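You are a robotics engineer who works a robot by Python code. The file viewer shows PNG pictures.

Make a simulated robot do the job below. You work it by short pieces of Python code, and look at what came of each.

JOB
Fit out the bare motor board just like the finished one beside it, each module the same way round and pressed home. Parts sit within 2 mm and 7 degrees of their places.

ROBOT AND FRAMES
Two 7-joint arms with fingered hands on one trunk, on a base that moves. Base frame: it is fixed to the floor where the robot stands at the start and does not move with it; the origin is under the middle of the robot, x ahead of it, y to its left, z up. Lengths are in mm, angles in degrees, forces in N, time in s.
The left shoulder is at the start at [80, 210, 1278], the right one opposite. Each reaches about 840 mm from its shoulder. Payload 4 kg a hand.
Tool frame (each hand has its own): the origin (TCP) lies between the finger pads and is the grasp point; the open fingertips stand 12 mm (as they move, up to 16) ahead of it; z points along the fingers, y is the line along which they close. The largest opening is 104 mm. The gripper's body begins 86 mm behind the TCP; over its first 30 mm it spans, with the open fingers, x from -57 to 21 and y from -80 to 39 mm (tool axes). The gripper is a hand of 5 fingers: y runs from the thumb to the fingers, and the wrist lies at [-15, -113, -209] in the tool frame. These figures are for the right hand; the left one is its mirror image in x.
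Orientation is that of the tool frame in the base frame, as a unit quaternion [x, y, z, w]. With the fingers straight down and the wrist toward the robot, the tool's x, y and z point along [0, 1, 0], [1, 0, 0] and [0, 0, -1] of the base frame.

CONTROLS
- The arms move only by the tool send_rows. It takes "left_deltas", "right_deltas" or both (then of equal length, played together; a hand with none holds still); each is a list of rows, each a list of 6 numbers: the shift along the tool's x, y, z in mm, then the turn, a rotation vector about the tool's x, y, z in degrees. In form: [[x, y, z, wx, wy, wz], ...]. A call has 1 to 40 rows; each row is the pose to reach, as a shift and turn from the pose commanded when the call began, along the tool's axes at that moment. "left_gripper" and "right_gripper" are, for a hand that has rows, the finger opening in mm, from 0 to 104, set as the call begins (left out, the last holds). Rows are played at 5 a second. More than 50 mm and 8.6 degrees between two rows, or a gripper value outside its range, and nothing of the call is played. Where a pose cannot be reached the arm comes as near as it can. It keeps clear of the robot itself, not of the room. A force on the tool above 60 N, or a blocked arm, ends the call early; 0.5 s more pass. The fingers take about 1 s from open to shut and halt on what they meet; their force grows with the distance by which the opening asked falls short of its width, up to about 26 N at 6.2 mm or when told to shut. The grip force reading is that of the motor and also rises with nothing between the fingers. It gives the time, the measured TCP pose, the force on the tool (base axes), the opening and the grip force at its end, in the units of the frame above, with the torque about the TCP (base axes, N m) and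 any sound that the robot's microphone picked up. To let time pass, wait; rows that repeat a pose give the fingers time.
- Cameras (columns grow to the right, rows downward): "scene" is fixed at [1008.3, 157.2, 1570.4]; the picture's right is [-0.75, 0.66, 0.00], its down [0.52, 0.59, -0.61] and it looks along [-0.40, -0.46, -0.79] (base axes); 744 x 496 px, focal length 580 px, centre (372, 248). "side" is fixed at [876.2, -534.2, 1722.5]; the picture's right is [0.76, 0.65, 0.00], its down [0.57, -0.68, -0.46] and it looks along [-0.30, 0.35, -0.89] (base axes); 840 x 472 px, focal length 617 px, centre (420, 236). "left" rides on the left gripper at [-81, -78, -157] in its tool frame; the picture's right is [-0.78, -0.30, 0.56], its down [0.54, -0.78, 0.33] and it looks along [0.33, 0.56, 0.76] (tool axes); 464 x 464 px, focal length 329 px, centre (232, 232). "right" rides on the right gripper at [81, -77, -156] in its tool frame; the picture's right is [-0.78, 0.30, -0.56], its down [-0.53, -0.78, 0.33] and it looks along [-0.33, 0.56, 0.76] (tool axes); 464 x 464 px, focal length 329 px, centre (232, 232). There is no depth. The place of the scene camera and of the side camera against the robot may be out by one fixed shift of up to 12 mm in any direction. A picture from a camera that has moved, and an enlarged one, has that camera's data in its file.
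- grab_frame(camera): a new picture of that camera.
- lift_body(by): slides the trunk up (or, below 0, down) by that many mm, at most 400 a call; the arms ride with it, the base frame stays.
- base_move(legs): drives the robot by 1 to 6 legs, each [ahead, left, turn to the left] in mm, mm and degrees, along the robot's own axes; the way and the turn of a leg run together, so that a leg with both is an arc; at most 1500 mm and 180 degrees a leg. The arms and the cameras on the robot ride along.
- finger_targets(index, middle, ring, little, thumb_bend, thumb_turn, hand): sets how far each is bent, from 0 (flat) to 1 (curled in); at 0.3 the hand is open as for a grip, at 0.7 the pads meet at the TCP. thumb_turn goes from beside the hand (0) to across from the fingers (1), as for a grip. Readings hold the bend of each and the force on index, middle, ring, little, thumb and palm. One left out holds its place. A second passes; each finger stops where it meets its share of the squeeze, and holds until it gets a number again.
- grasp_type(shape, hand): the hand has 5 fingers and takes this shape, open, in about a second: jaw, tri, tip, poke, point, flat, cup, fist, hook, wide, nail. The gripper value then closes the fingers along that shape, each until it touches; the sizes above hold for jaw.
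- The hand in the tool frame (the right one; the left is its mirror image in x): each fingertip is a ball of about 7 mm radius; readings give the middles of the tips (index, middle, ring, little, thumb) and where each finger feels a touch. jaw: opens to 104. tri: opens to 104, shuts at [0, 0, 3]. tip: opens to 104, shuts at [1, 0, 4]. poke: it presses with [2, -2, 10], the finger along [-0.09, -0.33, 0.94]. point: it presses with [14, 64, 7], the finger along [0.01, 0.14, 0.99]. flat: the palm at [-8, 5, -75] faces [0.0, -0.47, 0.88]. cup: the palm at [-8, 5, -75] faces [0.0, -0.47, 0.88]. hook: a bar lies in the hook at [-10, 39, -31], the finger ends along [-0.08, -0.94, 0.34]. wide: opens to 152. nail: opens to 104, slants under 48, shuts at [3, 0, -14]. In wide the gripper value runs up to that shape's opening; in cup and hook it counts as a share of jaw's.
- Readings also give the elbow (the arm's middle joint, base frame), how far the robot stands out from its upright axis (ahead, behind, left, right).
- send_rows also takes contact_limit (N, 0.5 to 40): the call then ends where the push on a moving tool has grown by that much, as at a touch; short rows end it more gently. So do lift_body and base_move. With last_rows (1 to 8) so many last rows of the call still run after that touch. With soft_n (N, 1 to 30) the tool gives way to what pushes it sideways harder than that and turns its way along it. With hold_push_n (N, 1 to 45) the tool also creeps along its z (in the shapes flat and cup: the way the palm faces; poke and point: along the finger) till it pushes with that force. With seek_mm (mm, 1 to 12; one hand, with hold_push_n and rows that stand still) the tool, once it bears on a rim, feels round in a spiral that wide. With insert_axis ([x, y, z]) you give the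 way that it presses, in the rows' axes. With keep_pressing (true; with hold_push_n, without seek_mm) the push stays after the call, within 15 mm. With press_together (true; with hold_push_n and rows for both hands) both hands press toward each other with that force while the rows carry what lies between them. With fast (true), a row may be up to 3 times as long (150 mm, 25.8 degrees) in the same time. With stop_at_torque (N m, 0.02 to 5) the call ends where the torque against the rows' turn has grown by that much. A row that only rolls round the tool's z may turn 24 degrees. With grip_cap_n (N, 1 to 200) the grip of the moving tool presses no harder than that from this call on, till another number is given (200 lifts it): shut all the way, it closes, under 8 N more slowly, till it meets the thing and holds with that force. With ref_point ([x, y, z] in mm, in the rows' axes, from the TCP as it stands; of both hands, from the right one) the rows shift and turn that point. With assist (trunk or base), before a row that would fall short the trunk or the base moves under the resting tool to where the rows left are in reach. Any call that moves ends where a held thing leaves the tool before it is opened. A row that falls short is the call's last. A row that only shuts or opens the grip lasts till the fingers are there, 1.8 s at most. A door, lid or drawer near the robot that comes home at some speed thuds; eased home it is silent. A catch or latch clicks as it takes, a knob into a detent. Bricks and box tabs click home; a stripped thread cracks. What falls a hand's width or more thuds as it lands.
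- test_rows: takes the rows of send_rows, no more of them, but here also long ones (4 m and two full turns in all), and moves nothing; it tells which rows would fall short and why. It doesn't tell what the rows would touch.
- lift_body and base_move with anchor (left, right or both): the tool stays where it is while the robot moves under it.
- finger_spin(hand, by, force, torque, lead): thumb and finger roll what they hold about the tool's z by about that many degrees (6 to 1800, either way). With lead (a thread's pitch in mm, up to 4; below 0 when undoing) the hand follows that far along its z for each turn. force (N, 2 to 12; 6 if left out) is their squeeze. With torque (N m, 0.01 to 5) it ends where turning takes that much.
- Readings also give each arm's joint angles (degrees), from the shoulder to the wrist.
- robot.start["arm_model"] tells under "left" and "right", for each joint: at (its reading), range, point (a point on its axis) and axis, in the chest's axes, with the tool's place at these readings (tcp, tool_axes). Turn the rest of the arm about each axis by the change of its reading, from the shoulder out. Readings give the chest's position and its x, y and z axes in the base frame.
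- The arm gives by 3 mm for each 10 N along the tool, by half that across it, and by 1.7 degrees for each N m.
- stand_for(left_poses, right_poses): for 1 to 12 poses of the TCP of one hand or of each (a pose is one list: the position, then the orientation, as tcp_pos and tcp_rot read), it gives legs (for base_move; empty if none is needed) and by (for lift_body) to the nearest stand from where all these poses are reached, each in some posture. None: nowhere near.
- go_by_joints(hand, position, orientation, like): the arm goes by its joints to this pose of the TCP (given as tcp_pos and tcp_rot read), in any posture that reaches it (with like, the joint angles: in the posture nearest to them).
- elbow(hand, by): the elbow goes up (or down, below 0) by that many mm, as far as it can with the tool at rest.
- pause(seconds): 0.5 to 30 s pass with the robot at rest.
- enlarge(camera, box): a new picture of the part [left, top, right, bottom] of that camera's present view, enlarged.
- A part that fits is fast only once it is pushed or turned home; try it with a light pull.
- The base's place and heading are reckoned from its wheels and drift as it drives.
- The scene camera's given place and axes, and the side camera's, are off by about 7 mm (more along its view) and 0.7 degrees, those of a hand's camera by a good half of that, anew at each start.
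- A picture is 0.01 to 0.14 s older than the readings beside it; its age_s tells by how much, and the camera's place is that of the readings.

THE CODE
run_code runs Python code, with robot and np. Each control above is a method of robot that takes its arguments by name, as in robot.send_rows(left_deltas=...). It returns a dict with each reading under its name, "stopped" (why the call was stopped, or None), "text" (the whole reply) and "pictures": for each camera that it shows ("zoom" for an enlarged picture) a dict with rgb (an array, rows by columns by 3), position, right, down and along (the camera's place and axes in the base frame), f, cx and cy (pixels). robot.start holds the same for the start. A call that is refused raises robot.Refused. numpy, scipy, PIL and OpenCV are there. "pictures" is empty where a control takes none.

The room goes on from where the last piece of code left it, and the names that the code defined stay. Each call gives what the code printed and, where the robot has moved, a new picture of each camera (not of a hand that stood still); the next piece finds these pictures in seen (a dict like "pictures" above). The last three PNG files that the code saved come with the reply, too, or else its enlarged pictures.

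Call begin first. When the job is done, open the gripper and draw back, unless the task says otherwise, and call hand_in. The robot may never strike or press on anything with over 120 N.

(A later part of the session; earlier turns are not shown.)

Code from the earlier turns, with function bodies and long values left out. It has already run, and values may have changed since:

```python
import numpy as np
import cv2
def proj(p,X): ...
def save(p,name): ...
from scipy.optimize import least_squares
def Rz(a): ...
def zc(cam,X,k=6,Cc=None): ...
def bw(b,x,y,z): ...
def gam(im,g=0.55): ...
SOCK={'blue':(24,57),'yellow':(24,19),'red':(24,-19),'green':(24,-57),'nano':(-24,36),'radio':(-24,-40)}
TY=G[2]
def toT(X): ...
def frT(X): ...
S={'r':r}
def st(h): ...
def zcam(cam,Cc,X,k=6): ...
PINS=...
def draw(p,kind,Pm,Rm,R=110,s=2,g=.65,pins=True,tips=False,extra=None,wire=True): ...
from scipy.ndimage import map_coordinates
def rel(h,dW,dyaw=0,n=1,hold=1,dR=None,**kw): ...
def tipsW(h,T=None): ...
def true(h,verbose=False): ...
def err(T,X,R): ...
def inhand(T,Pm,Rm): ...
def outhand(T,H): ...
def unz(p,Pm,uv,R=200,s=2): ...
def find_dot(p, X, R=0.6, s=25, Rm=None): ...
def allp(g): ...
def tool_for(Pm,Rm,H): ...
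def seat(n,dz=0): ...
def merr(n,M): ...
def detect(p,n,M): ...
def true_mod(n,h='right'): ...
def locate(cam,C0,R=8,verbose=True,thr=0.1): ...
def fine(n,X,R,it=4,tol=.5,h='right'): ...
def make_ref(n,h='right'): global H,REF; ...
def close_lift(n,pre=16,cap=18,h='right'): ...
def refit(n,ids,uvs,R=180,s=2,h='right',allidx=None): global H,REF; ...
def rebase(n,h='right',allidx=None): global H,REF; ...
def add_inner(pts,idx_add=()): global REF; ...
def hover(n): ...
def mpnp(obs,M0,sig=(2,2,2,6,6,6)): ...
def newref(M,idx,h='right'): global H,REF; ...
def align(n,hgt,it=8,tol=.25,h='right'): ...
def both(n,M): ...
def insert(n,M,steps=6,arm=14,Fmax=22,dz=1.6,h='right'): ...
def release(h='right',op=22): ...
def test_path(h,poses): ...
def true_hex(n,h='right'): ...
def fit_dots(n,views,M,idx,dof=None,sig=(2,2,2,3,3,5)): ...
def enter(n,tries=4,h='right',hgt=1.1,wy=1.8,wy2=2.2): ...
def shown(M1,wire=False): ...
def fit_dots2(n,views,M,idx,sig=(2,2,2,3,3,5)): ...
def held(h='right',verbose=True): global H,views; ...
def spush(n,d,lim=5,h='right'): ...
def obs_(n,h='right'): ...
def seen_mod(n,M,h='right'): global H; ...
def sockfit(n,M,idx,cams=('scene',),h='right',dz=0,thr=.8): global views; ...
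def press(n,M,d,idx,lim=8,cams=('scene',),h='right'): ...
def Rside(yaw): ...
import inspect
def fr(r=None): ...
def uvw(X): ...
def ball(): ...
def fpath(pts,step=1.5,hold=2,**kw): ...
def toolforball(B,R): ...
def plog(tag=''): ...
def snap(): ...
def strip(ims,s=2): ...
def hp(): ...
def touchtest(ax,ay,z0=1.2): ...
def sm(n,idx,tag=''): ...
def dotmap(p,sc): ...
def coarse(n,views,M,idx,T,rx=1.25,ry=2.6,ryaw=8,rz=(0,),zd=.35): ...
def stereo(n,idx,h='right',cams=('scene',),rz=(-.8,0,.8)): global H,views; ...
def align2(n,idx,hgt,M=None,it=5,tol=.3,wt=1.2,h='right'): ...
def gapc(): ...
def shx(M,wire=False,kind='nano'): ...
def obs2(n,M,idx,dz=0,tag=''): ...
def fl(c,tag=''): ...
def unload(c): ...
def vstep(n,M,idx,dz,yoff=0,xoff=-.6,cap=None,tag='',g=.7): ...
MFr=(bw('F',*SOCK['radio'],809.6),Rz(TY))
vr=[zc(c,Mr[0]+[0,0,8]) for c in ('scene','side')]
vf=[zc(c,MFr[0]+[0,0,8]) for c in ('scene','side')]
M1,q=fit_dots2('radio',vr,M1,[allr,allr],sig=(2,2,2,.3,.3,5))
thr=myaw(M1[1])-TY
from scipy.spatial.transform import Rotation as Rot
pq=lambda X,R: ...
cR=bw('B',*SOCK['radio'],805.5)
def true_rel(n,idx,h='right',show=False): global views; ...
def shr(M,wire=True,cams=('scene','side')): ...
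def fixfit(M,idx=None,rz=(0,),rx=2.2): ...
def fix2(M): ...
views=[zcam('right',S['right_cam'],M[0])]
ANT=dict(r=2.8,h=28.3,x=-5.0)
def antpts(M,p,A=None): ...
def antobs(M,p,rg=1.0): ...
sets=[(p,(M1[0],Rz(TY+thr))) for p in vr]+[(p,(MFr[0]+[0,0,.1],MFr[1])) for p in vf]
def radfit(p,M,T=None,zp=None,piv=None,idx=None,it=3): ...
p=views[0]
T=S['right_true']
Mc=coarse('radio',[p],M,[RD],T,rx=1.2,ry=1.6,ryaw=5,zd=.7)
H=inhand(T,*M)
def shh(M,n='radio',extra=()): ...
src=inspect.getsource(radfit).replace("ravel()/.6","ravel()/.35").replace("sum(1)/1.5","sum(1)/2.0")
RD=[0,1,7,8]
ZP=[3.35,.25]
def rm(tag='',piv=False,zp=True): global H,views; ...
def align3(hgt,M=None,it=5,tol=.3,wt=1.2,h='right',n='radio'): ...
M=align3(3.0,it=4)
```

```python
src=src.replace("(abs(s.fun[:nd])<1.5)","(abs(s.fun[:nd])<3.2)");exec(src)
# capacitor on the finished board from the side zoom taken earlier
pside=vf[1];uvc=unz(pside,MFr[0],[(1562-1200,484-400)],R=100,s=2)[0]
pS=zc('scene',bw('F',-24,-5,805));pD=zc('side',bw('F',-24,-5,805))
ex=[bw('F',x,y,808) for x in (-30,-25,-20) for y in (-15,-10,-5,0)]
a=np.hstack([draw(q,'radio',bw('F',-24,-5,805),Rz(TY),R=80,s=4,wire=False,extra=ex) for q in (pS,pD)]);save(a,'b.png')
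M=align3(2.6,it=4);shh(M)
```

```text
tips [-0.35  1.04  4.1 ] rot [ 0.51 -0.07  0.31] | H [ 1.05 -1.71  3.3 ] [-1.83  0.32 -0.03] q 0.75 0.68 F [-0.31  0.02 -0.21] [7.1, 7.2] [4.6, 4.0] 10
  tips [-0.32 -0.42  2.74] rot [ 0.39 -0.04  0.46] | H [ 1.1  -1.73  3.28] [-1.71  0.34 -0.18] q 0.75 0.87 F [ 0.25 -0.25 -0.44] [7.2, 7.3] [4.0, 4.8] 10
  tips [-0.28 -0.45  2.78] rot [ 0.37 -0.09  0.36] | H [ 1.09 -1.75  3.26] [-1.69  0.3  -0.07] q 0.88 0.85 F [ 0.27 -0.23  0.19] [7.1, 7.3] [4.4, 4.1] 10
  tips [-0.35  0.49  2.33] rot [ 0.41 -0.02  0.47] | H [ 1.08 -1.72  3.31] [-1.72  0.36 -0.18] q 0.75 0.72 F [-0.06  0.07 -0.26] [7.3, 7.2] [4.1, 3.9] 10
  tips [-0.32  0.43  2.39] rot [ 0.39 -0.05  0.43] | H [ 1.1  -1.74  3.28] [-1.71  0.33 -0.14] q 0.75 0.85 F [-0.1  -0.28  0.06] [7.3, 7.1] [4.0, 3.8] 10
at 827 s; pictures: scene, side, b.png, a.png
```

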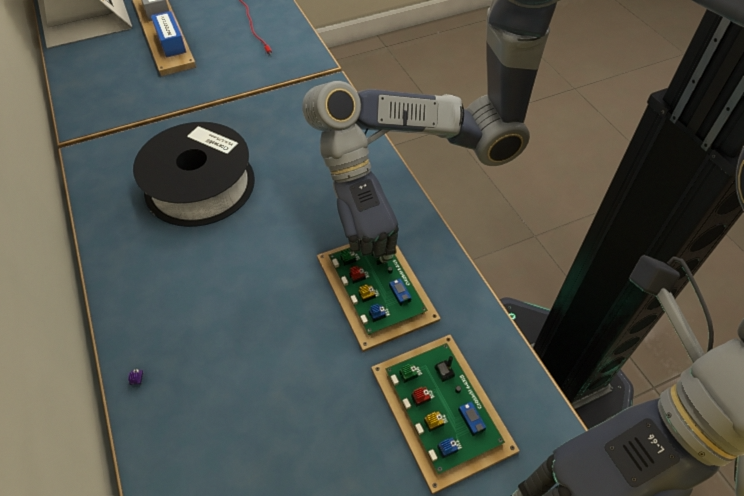

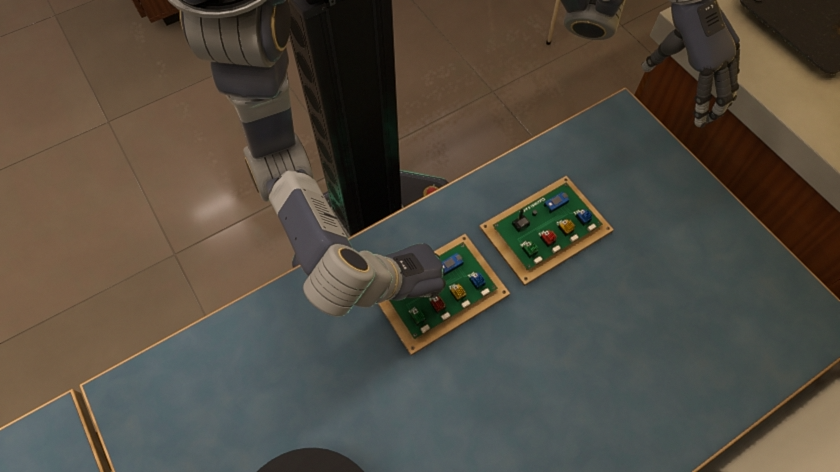

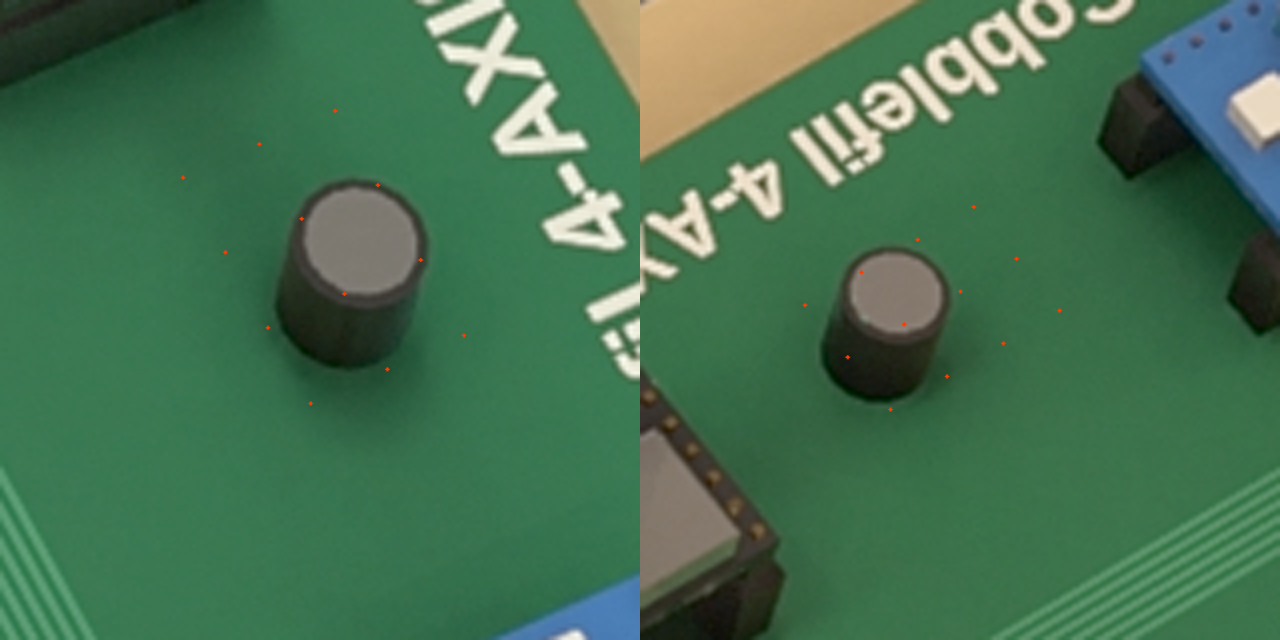

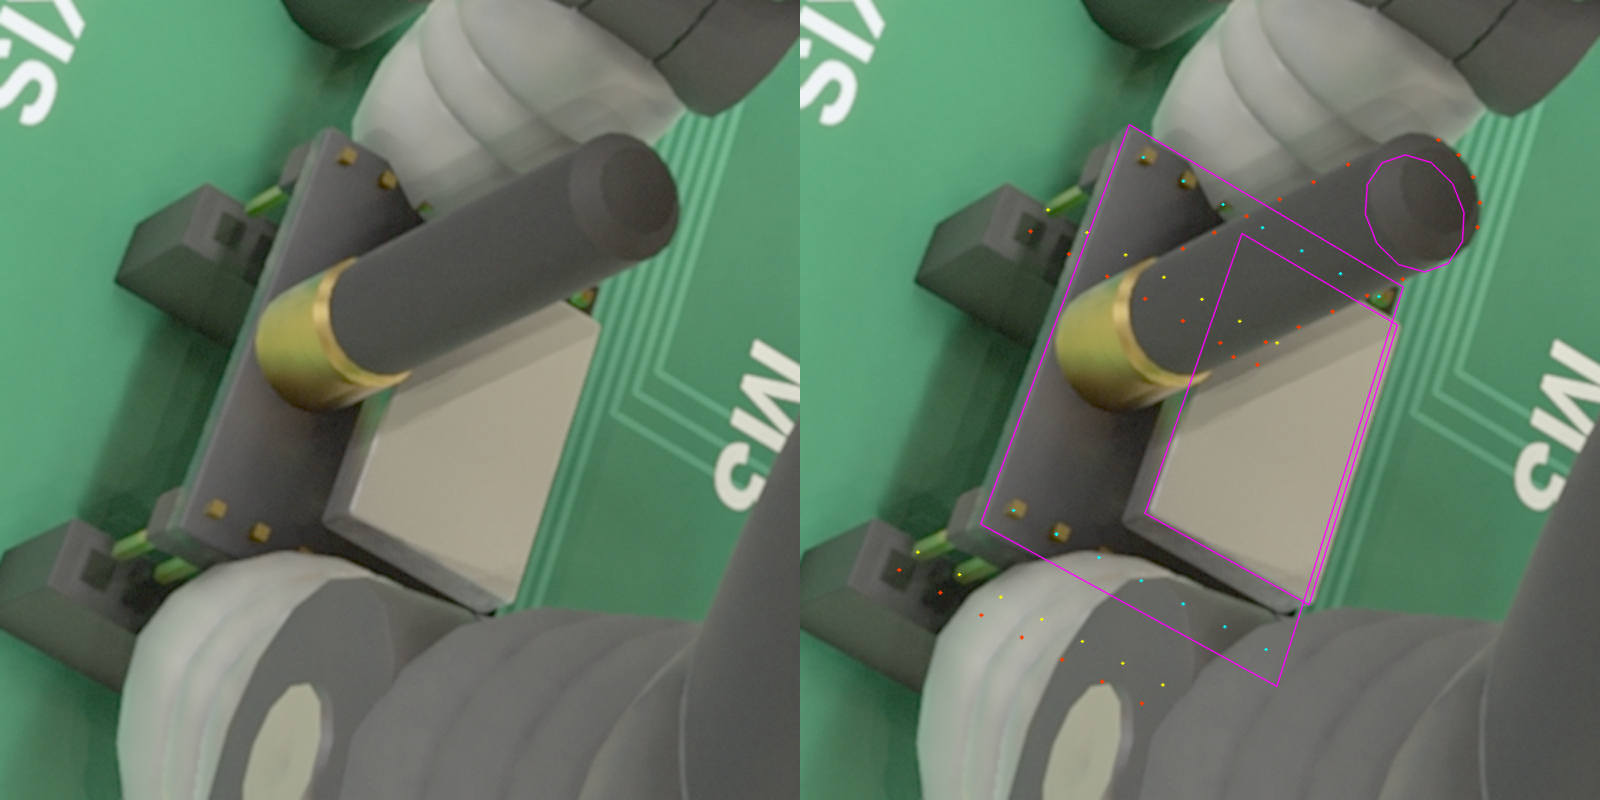

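```python
ok=False
for k in range(8):
    d,w=merr('radio',M)
    if np.linalg.norm(d[:2])<.36 and .7<d[2]<1.7 and abs(w).max()<1.5: ok=True;break
    tgt=1.2 if abs(d[2]-1.2)>.45 else 2.0
    rel('right',frT([-d[0]*.7,-d[1]*.7,tgt-d[2]]),n=2,hold=3,contact_limit=3);M=rm(k)
    if not S['ok'] or abs(H[0][2]-3.3)>.5: break
print(ok);shh(M)
```

```text
0 tips [ 0.2  -0.08  2.03] rot [ 0.4  -0.1   0.35] | H [ 1.08 -1.75  3.26] [-1.71  0.29 -0.06] q 0.88 0.83 F [0.11 0.05 0.33] [7.2, 7.2] [3.7, 3.9] 10
1 tips [ 0.66 -0.02  0.89] rot [-0.03  2.75  0.37] | H [ 0.99 -1.82  3.2 ] [-1.31  3.13  0.02] q 0.75 0.77 F [-0.1  -0.82  0.23] [7.1, 7.9] [4.0, 3.3] 10
2 tips [ 0.52 -0.01  1.31] rot [-0.59  2.25  0.87] | H [ 1.14 -2.1   3.33] [-0.74  2.66 -0.46] q 0.75 0.70 F [-0.36 -1.5  -0.35] [6.8, 8.4] [3.8, 4.6] 10
3 tips [0.5  0.39 1.98] rot [0.53 0.18 0.42] | H [ 1.07 -1.94  3.29] [-1.84  0.56 -0.13] q 0.88 0.66 F [-0.04 -0.27 -0.19] [7.5, 7.5] [4.8, 5.3] 10
4 tips [-0.58  0.21  1.92] rot [0.5  0.13 0.52] | H [ 1.07 -1.94  3.28] [-1.81  0.51 -0.25] q 0.75 0.68 F [ 0.08 -0.07 -0.36] [7.5, 7.5] [3.5, 4.3] 10
5 tips [ 0.02 -0.06  1.46] rot [0.61 0.92 0.33] | H [ 1.02 -1.83  3.24] [-1.93  1.3  -0.02] q 0.88 0.83 F [0.09 0.63 0.24] [7.8, 7.1] [3.6, 3.8] 10
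True
at 834 s; pictures: scene, side, a.png
```

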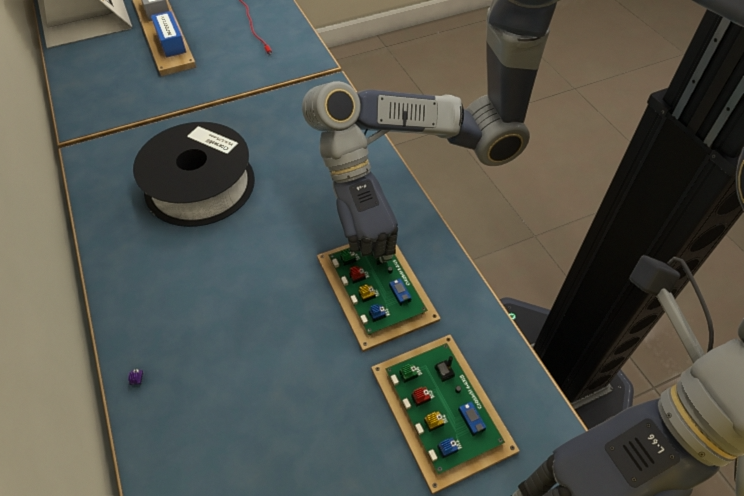

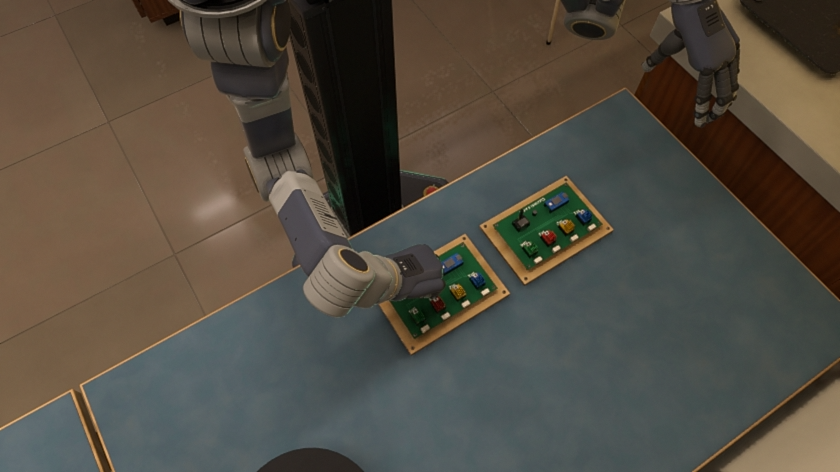

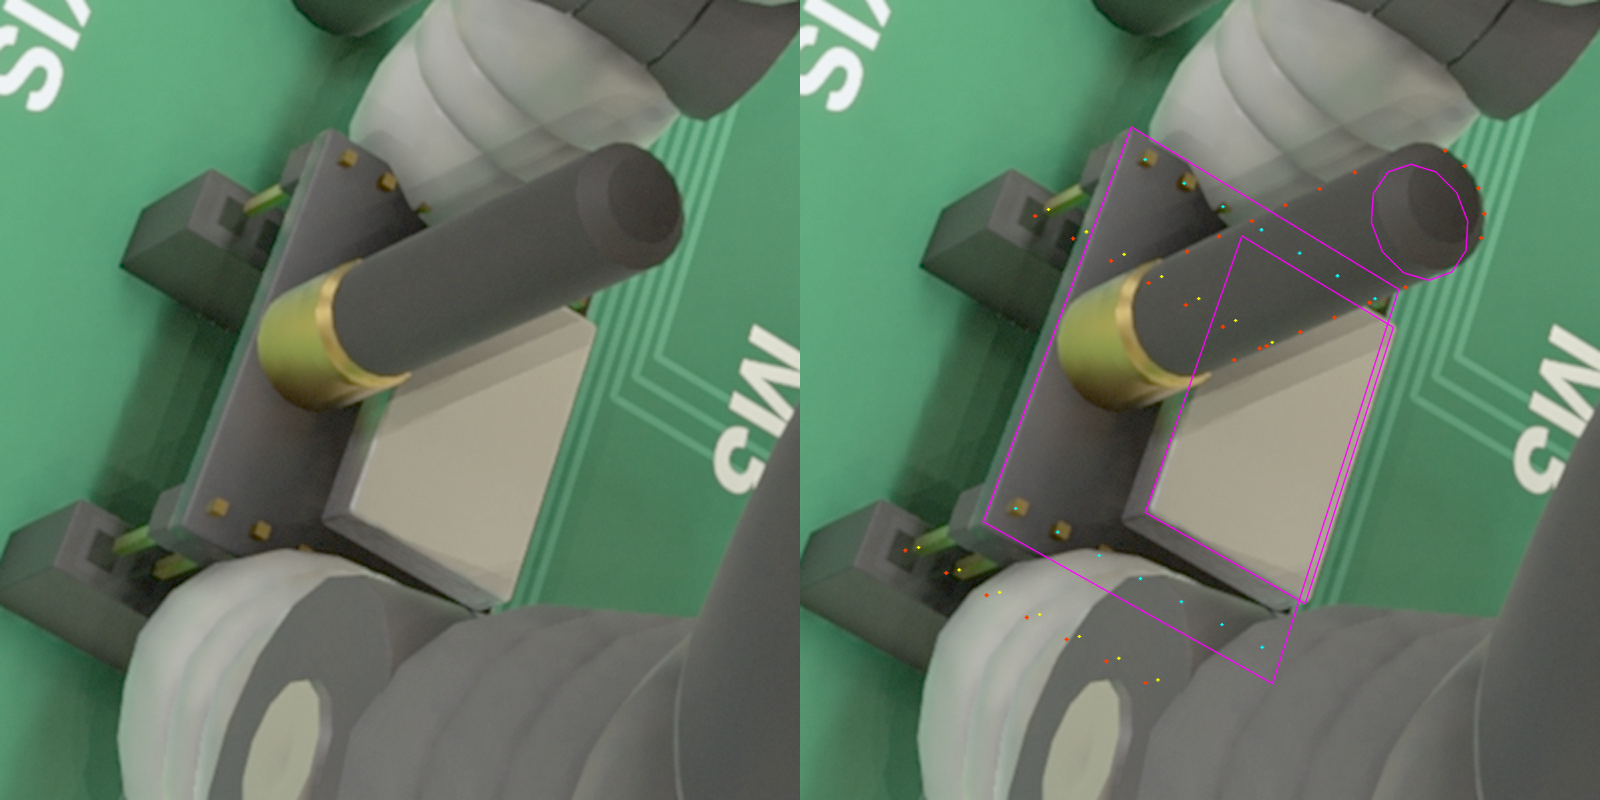

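```python
rel('right',frT([-.15,.15,-1.5]),n=3,hold=3,contact_limit=4)
ZP=[3.0,.8];M=rm('down',piv=True);shh(M);fr()
```

```text
down tips [-0.02 -0.06  0.76] rot [-0.2   0.65  0.28] | H [ 1.08 -2.07  2.81] [-1.15  1.04  0.05] q 0.62 0.72 F [-0.16 -1.32  0.83] [6.8, 8.2] [3.5, 4.1] 10
[0.64, 1.0, 1.0, 1.0, 0.64, 1.0] [6.8, 0.0, 0.0, 0.1, 8.2, 0.1] [[0.7, 14.1, 4.1], [1.4, -18.7, 3.6]] [-0.54, -1.21, 0.83] [[0.6, 9.6, 3.5], None, None, None, [1.0, -14.0, 4.1]] []
at 836 s; pictures: scene, side, a.png
```

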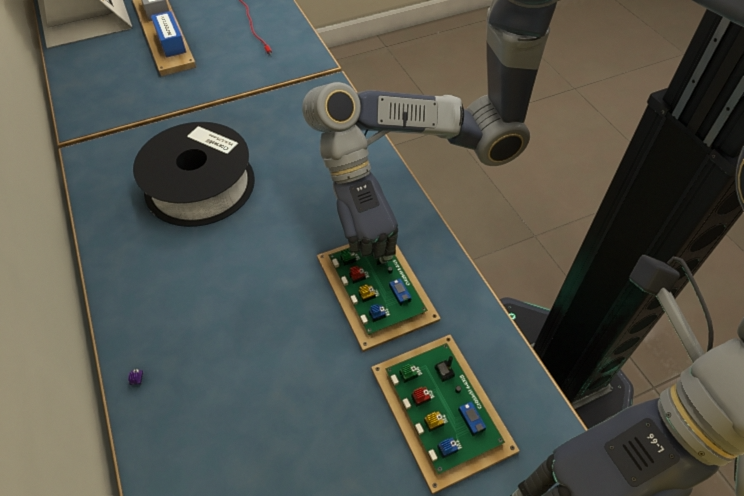

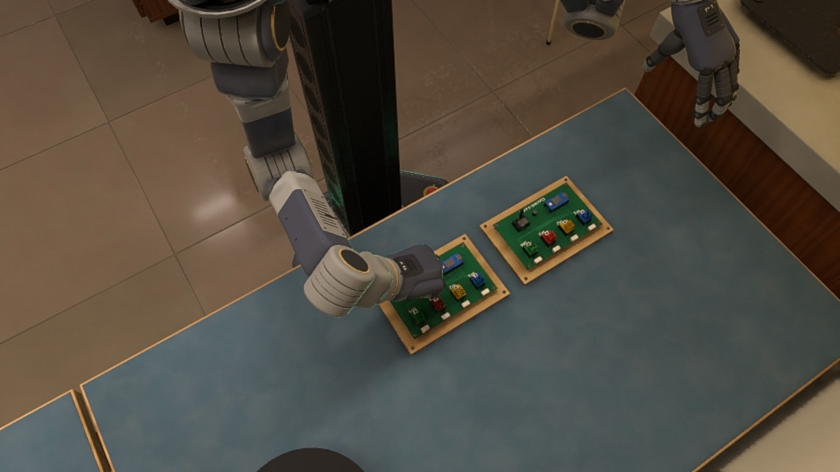

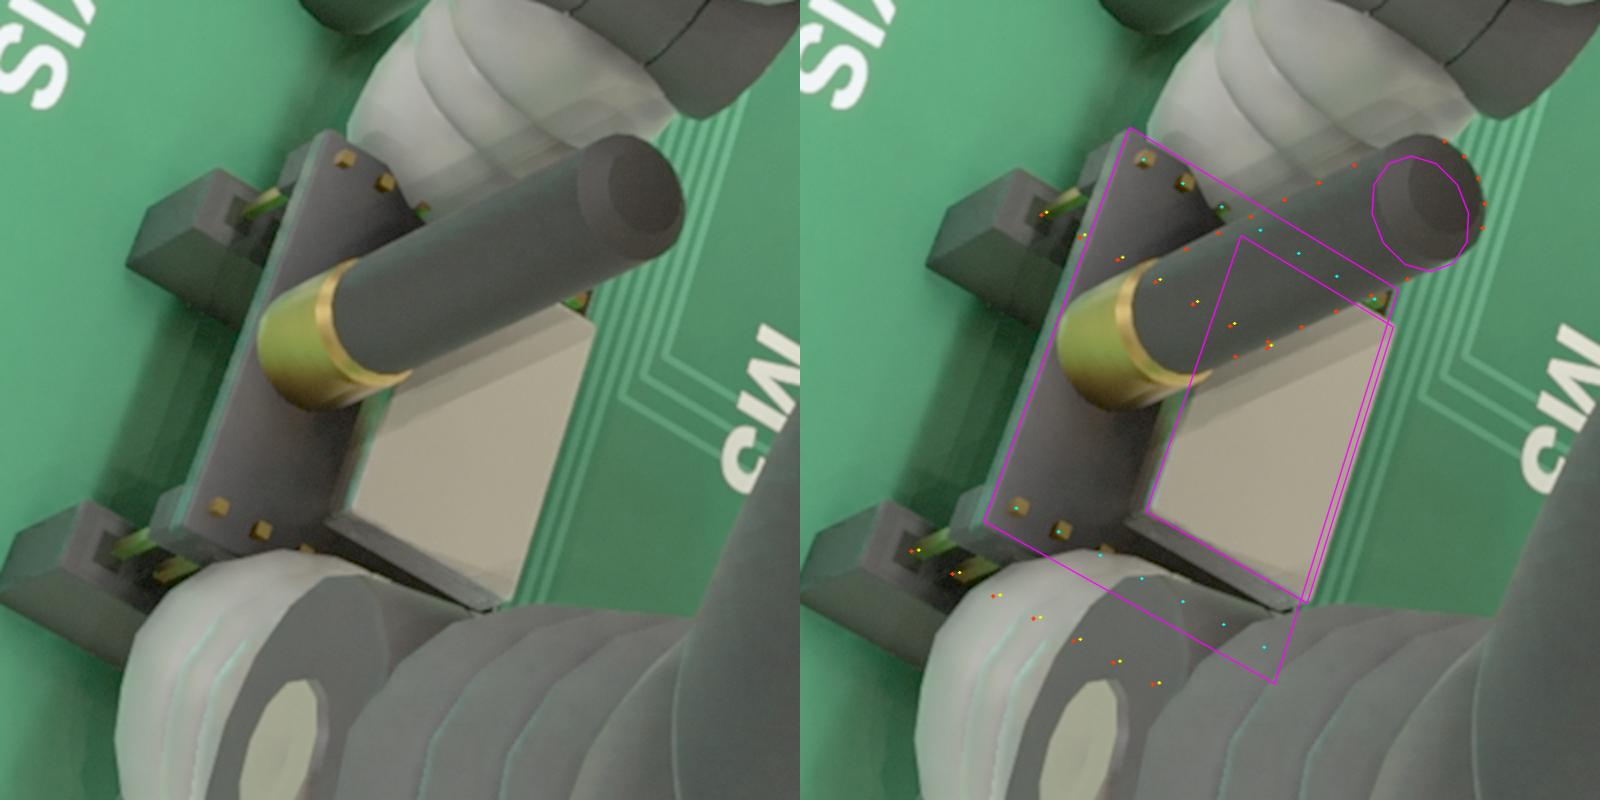

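```python
rel('right',frT([0,-.5,-1.0]),n=1,hold=3,contact_limit=4)
ZP=[2.5,1.5];M=rm('down',piv=True);fr()
for cp in (4,2,1):
    r=rel('right',[0,0,0],hold=2,grip_cap_n=cp);M=rm('cap%g'%cp,piv=True)
shh(M);fr()
```

```text
down tips [ 0.11 -0.01  0.04] rot [0.01 1.44 0.3 ] | H [ 0.94 -1.72  1.93] [-1.33  1.82  0.06] q 1.00 0.83 F [0.09 0.1  1.2 ] [7.2, 7.2] [3.6, 2.9] 11
[0.64, 1.0, 1.0, 1.0, 0.64, 1.0] [7.2, 0.0, 0.0, 0.0, 7.2, 0.0] [[0.7, 14.1, 4.1], [1.4, -18.7, 3.6]] [0.12, 0.07, 1.2] [[0.6, 10.0, 3.6], None, None, None, [1.1, -13.0, 2.9]] []
cap4 tips [ 0.08 -0.02  0.3 ] rot [0.31 5.43 0.4 ] | H [ 0.25 -1.7   1.57] [-1.64  5.8   0.04] q 1.00 0.85 F [-0.16  0.42  1.04] [5.2, 5.1] [3.9, 2.9] 11
cap2 tips [-0.21  0.32  2.8 ] rot [ 5.11  3.9  -0.89] | H [ 0.99 -2.2  -0.92] [-6.47  4.25  1.1 ] q 0.50 0.11 F [-0.02  0.03  0.72] [3.5, 3.3] [3.4, 2.4] 11
cap1 tips [ 0.56 -0.05  1.54] rot [ 1.73  4.03 -1.76] | H [ 0.12 -1.98  0.26] [-3.13  4.35  2.11] q 0.75 0.19 F [-0.24  0.56  0.55] [2.9, 2.7] [2.9, 2.1] 11
[0.63, 0.95, 0.97, 0.98, 0.62, 1.0] [2.9, 0.1, 0.0, 0.1, 2.7, 0.0] [[0.7, 15.0, 4.0], [0.3, -19.6, 1.7]] [-0.06, 0.61, 0.55] [[-0.4, 9.6, 2.9], None, None, None, [0.0, -12.9, 2.1]] []
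at 840 s; pictures: scene, right, side, a.png
```

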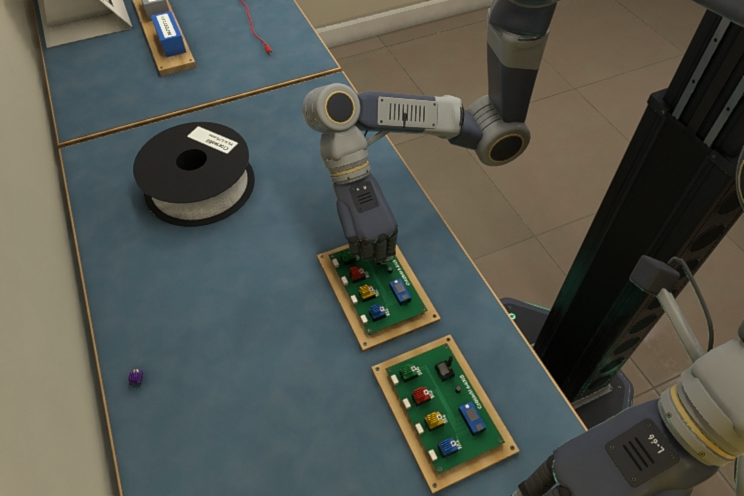

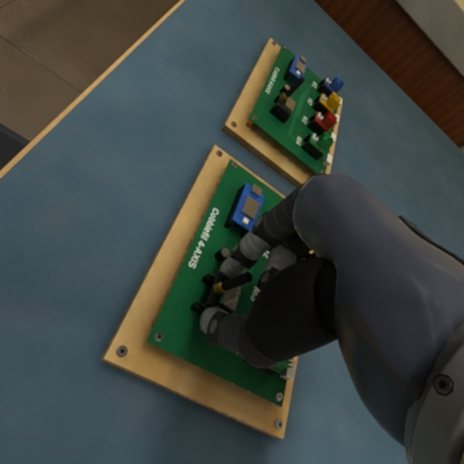

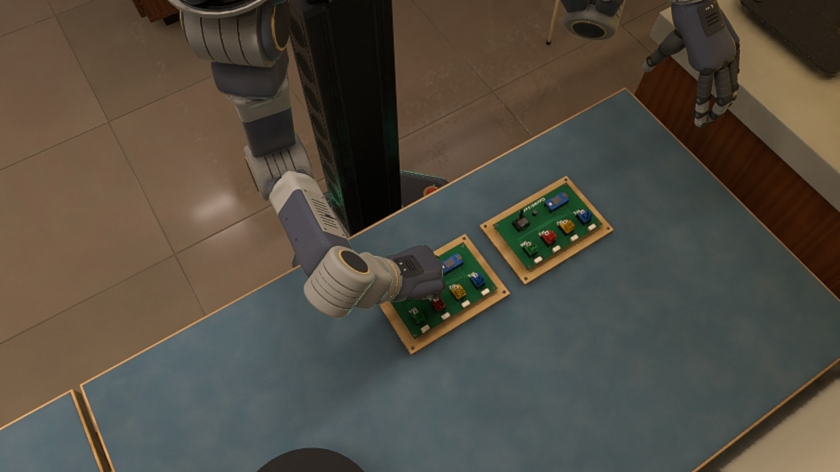

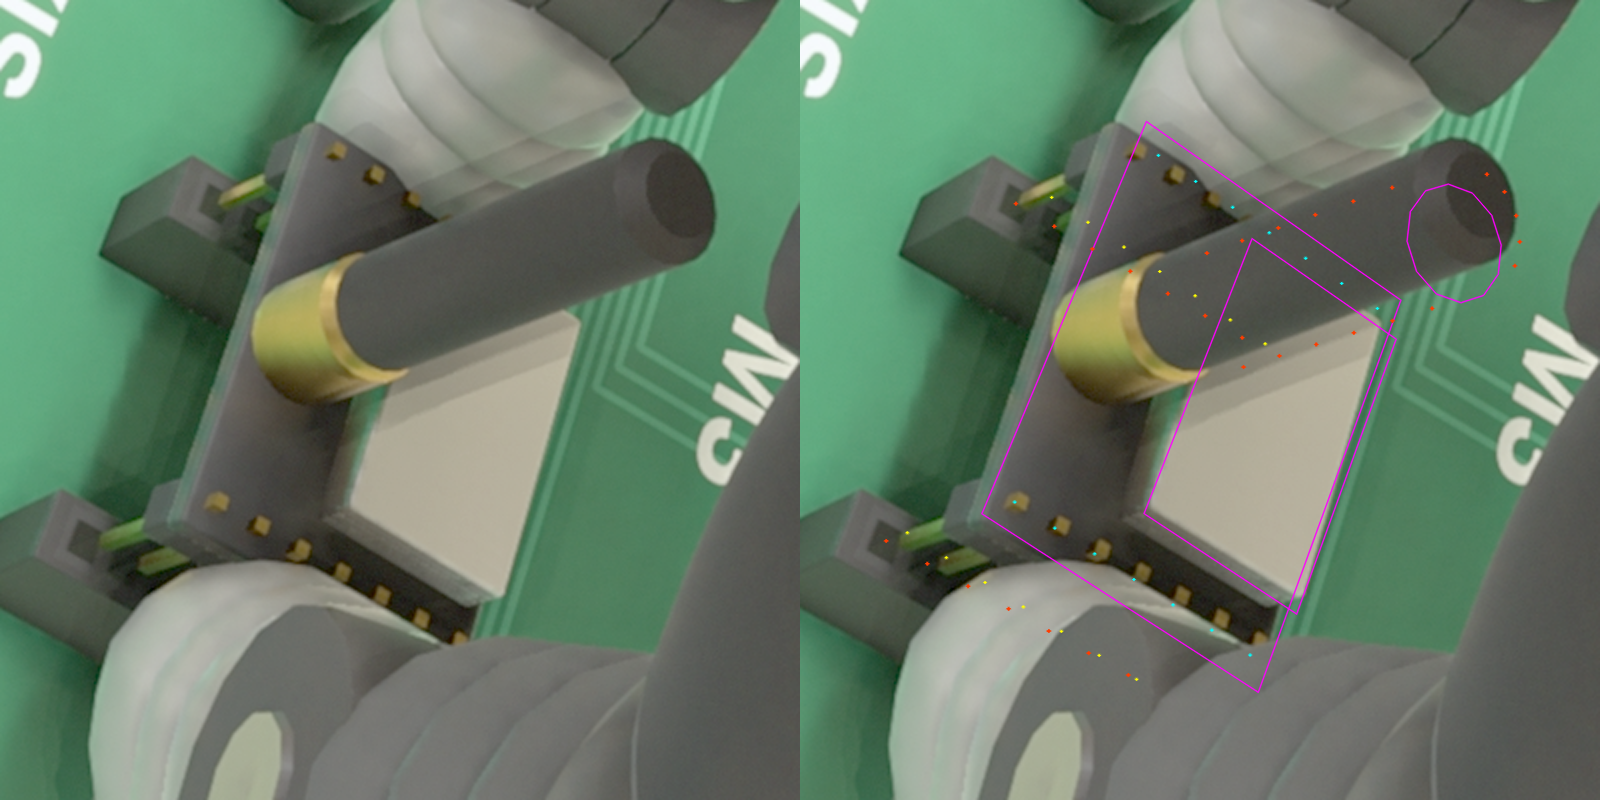

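```python
def pivpose(w,z): 
    R=Rot.from_rotvec(np.radians(frT(np.array(w,float)))).as_matrix()@Rz(TY);return (cR+[0,0,z]+R@np.array([0,0,10.05]),R)
def rs(M,idx=None,tag='',rw=8,zr=(-2.5,1.2),pr=True):
    global views,H
    idx=idx or RD;T=true('right');p=zcam('right',S['right_cam'],M[0]);views=[p]
    sc=p['f']/np.linalg.norm(M[0]-p['position']);dm=dotmap(p,sc);g=cv2.GaussianBlur(gam(p['rgb'],.6).astype(np.float32).mean(2),(0,0),1.5)
    d0,w0=merr('radio',M);pts=np.array([(*PINS['radio'][i],.7) for i in idx]);P,N=antpts(M,p);k=P[:,2]>17;P=P[k];N=N[k];best=(-1e9,M)
    zs=np.clip(d0[2]+np.arange(zr[0],zr[1],.25),-6.8,1.5);allp=np.r_[pts,P+N*.4,P-N*.4];n1=len(pts);n2=len(P)
    for a in np.arange(-rw,rw+.1,.8):
        for b in np.arange(-rw,rw+.1,.8):
            Mx=pivpose([w0[0]+a,w0[1]+b,w0[2]*.5],0);W=(Mx[0]+allp@Mx[1].T)[None]+zs[:,None,None]*np.array([0,0,1.])
            uv=(proj(p,W.reshape(-1,3))-.5).reshape(len(zs),-1,2)
            s1=np.clip(map_coordinates(dm,[uv[:,:n1,1],uv[:,:n1,0]],order=1,mode='nearest'),-5,15).mean(1)
            v=map_coordinates(g,[uv[:,n1:,1],uv[:,n1:,0]],order=1,mode='nearest');s2=np.clip(v[:,:n2]-v[:,n2:],-10,25).mean(1)*.5
            s=s1+s2;j=s.argmax()
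            if s[j]>best[0]: best=(s[j],(Mx[0]+[0,0,zs[j]],Mx[1]))
    M=radfit(p,best[1],T,None,piv=cR,idx=idx);H=inhand(T,*M);d,w=merr('radio',M);r=S['r'];S['ok']=S['q'][0]>.55 and S['q'][1]>.5
    if pr: print(tag,'tips',d,'rot',w,'q %.2f %.2f'%S['q'],'F',toT(r.get('right_mean force',r['right_force'])),r['right_finger forces'][0::4],'balls',*[toT(e-cR) for e in tipsW('right',T)],'tcp',toT(T[0]-cR),[l for l in r['text'].split('\n') if 'sound' in l or 'click' in l])
    return M
M=rs(pivpose([0,4,0],.3),idx=[0,1,2,3,4,7,8]);shh(M)
```

```text
tips [ 0.08 -0.35  0.85] rot [-1.35  4.45  0.62] q 0.57 0.85 F [-0.24  0.56  0.55] [2.9, 2.7] balls [ 0.49 16.69  8.19] [  1.08 -17.95   9.77] tcp [ 1.39  1.62 11.86] []
at 840 s; pictures: a.png
```

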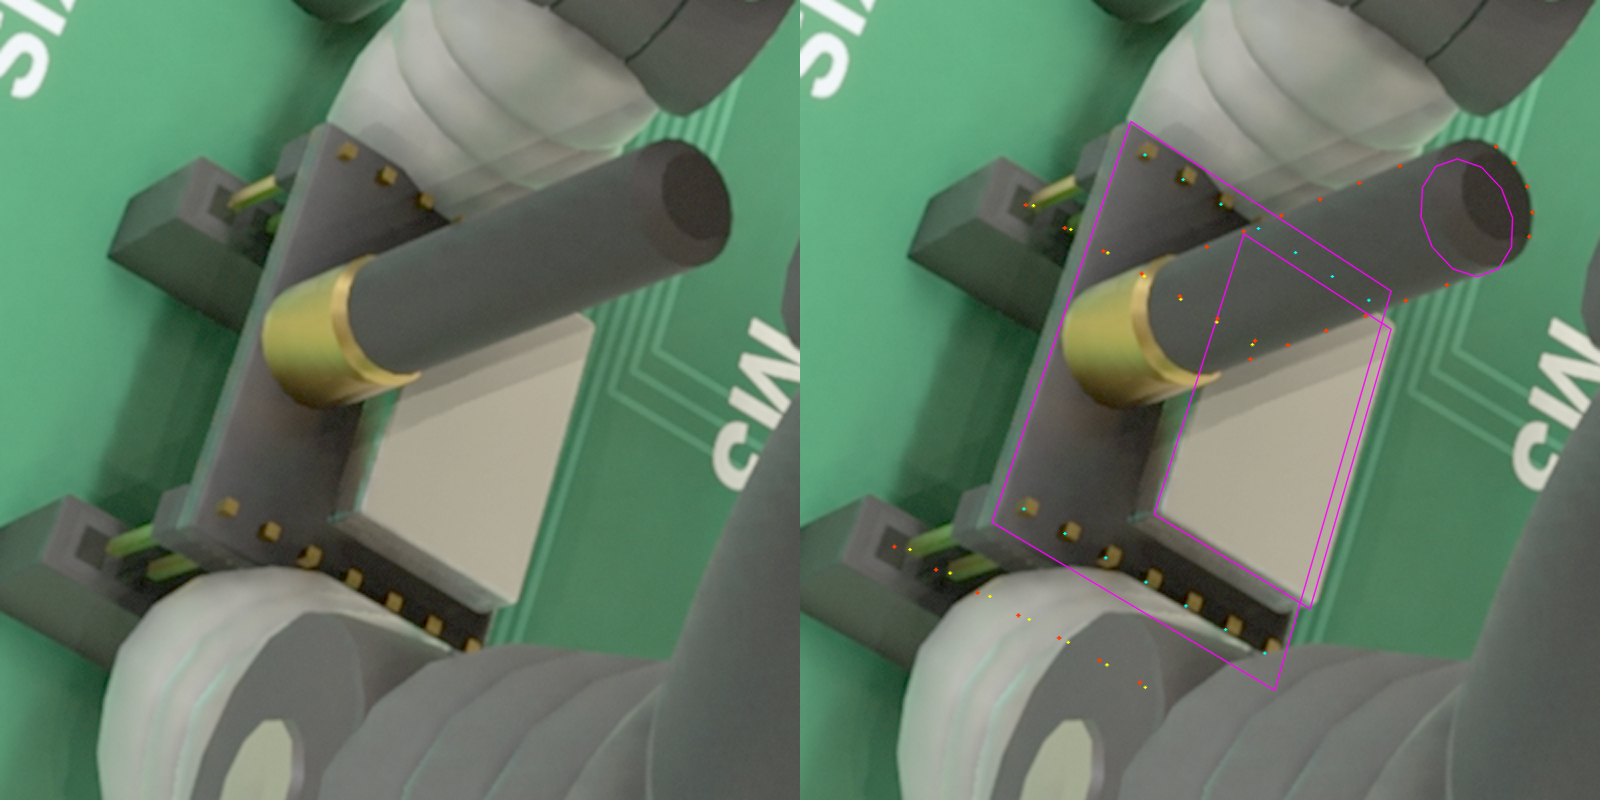

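```python
rel('right',frT([-.6,.15,-.3]),n=2,hold=3,contact_limit=3);M=rs(M,idx=[0,1,2,3,7,8],rw=4,zr=(-1.2,.8))
r=rel('right',[0,0,0],hold=6,right_gripper=28.5);fr()
M=rs(M,idx=[0,1,2,3,4,7,8],rw=8,zr=(-1.2,.8));shh(M)
```

```text
tips [ 0.02 -0.34  0.89] rot [-1.23  1.23  0.74] q 0.75 0.77 F [0.11 0.16 0.49] [2.7, 2.8] balls [-0.   16.71  8.03] [  0.59 -17.93   9.61] tcp [ 0.91  1.63 11.69] []
[0.59, 0.93, 0.95, 0.96, 0.6, 1.0] [0.0, 0.0, 0.0, 0.0, 0.0, 0.0] [[1.5, 21.4, 3.8], [0.2, -22.4, 2.1]] [0.04, -0.07, 0.05] None []
 tips [ 0.5   0.11 -2.1 ] rot [-5.39 -5.23 -0.33] q 0.29 0.02 F [ 0.06 -0.05  0.05] [0.0, 0.0] balls [-1.22 23.06  8.04] [  0.28 -20.76   8.8 ] tcp [ 0.5   1.6  11.34] []
at 843 s; pictures: scene, right, side, a.png
```

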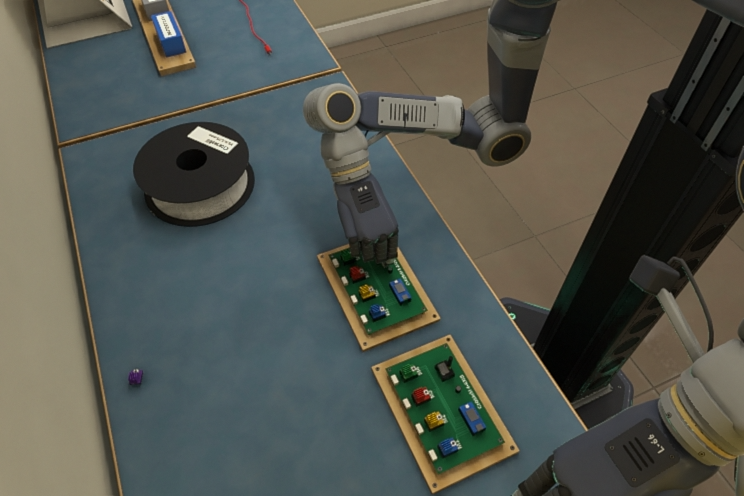

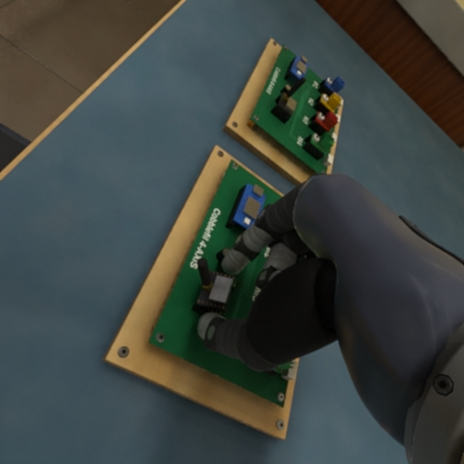

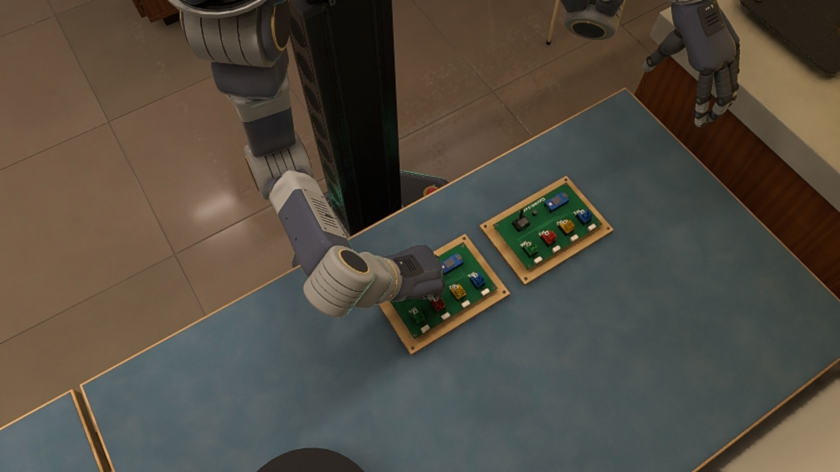

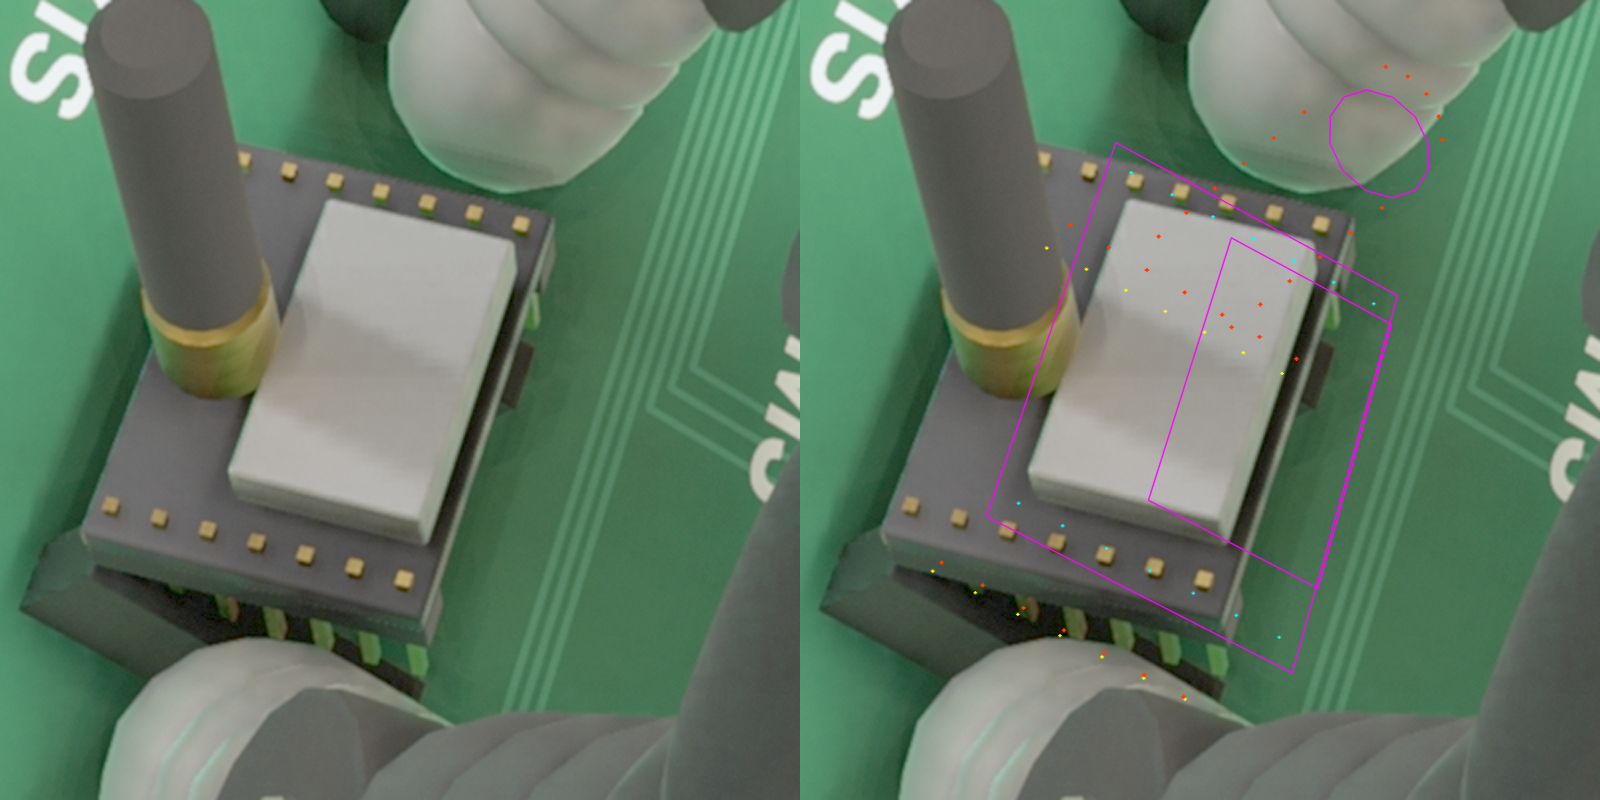

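```python
p=views[0]
o=(p,[(-7.62,-10.16,.7),(7.62,-10.16,.7),(7.62,10.16,.7),(-5.08,10.16,.7),(0,-10.16,.7),(0,10.16,.7)],unz(p,M[0],[(111,506),(403,580),(521,225),(289,171),(256,542),(381,191)],R=200,s=2))
M0=pivpose([0,-33,0],.3);Mt=mpnp([o],M0,sig=(1,1,1,8,8,5));print(merr('radio',Mt))
idx=[0,1,2,3,4,5,6,8,9,10,11,12,13]
Mt=radfit(p,Mt,S['right_true'],None,piv=None,idx=idx);print(merr('radio',Mt),S['q'])
Mt=radfit(p,Mt,S['right_true'],None,piv=cR,idx=idx);print(merr('radio',Mt),S['q'])
for a in [(-8.9,-10.16,-4.1),(8,8,2.8),(8.9,11.5,0),(0,0,0),(-5.5,0,28.7)]: print(a,toT(Mt[0]+Mt[1]@np.array(a)-cR))
M=Mt;shh(M)
```

```text
mpnp [-0.06 -0.04 -0.1 ] [ 0.71 -4.1   0.61] res [[ 0.04  0.06 -0.   -0.02 -0.09  0.01]
 [-0.2  -0.02 -0.28 -0.2   0.22  0.48]]
(array([0.53, 0.13, 0.61]), array([  0.87, -37.1 ,   0.39]))
(array([ 0.24, -0.18,  1.12]), array([  0.36, -36.75,   0.46])) (np.float64(1.0), np.float64(0.8723404255319149))
(array([ 0.23, -0.19,  1.14]), array([  0.37, -36.74,   0.46])) (np.float64(1.0), np.float64(0.8723404255319149))
(-8.9, -10.16, -4.1) [-10.36 -10.45   0.55]
(8, 8, 2.8) [-1.12  7.74 16.25]
(8.9, 11.5, 0) [ 1.25 11.27 14.56]
(0, 0, 0) [-5.78 -0.28  9.19]
(-5.5, 0, 28.7) [-27.35  -0.55  28.9 ]
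at 843 s; pictures: a.png
```

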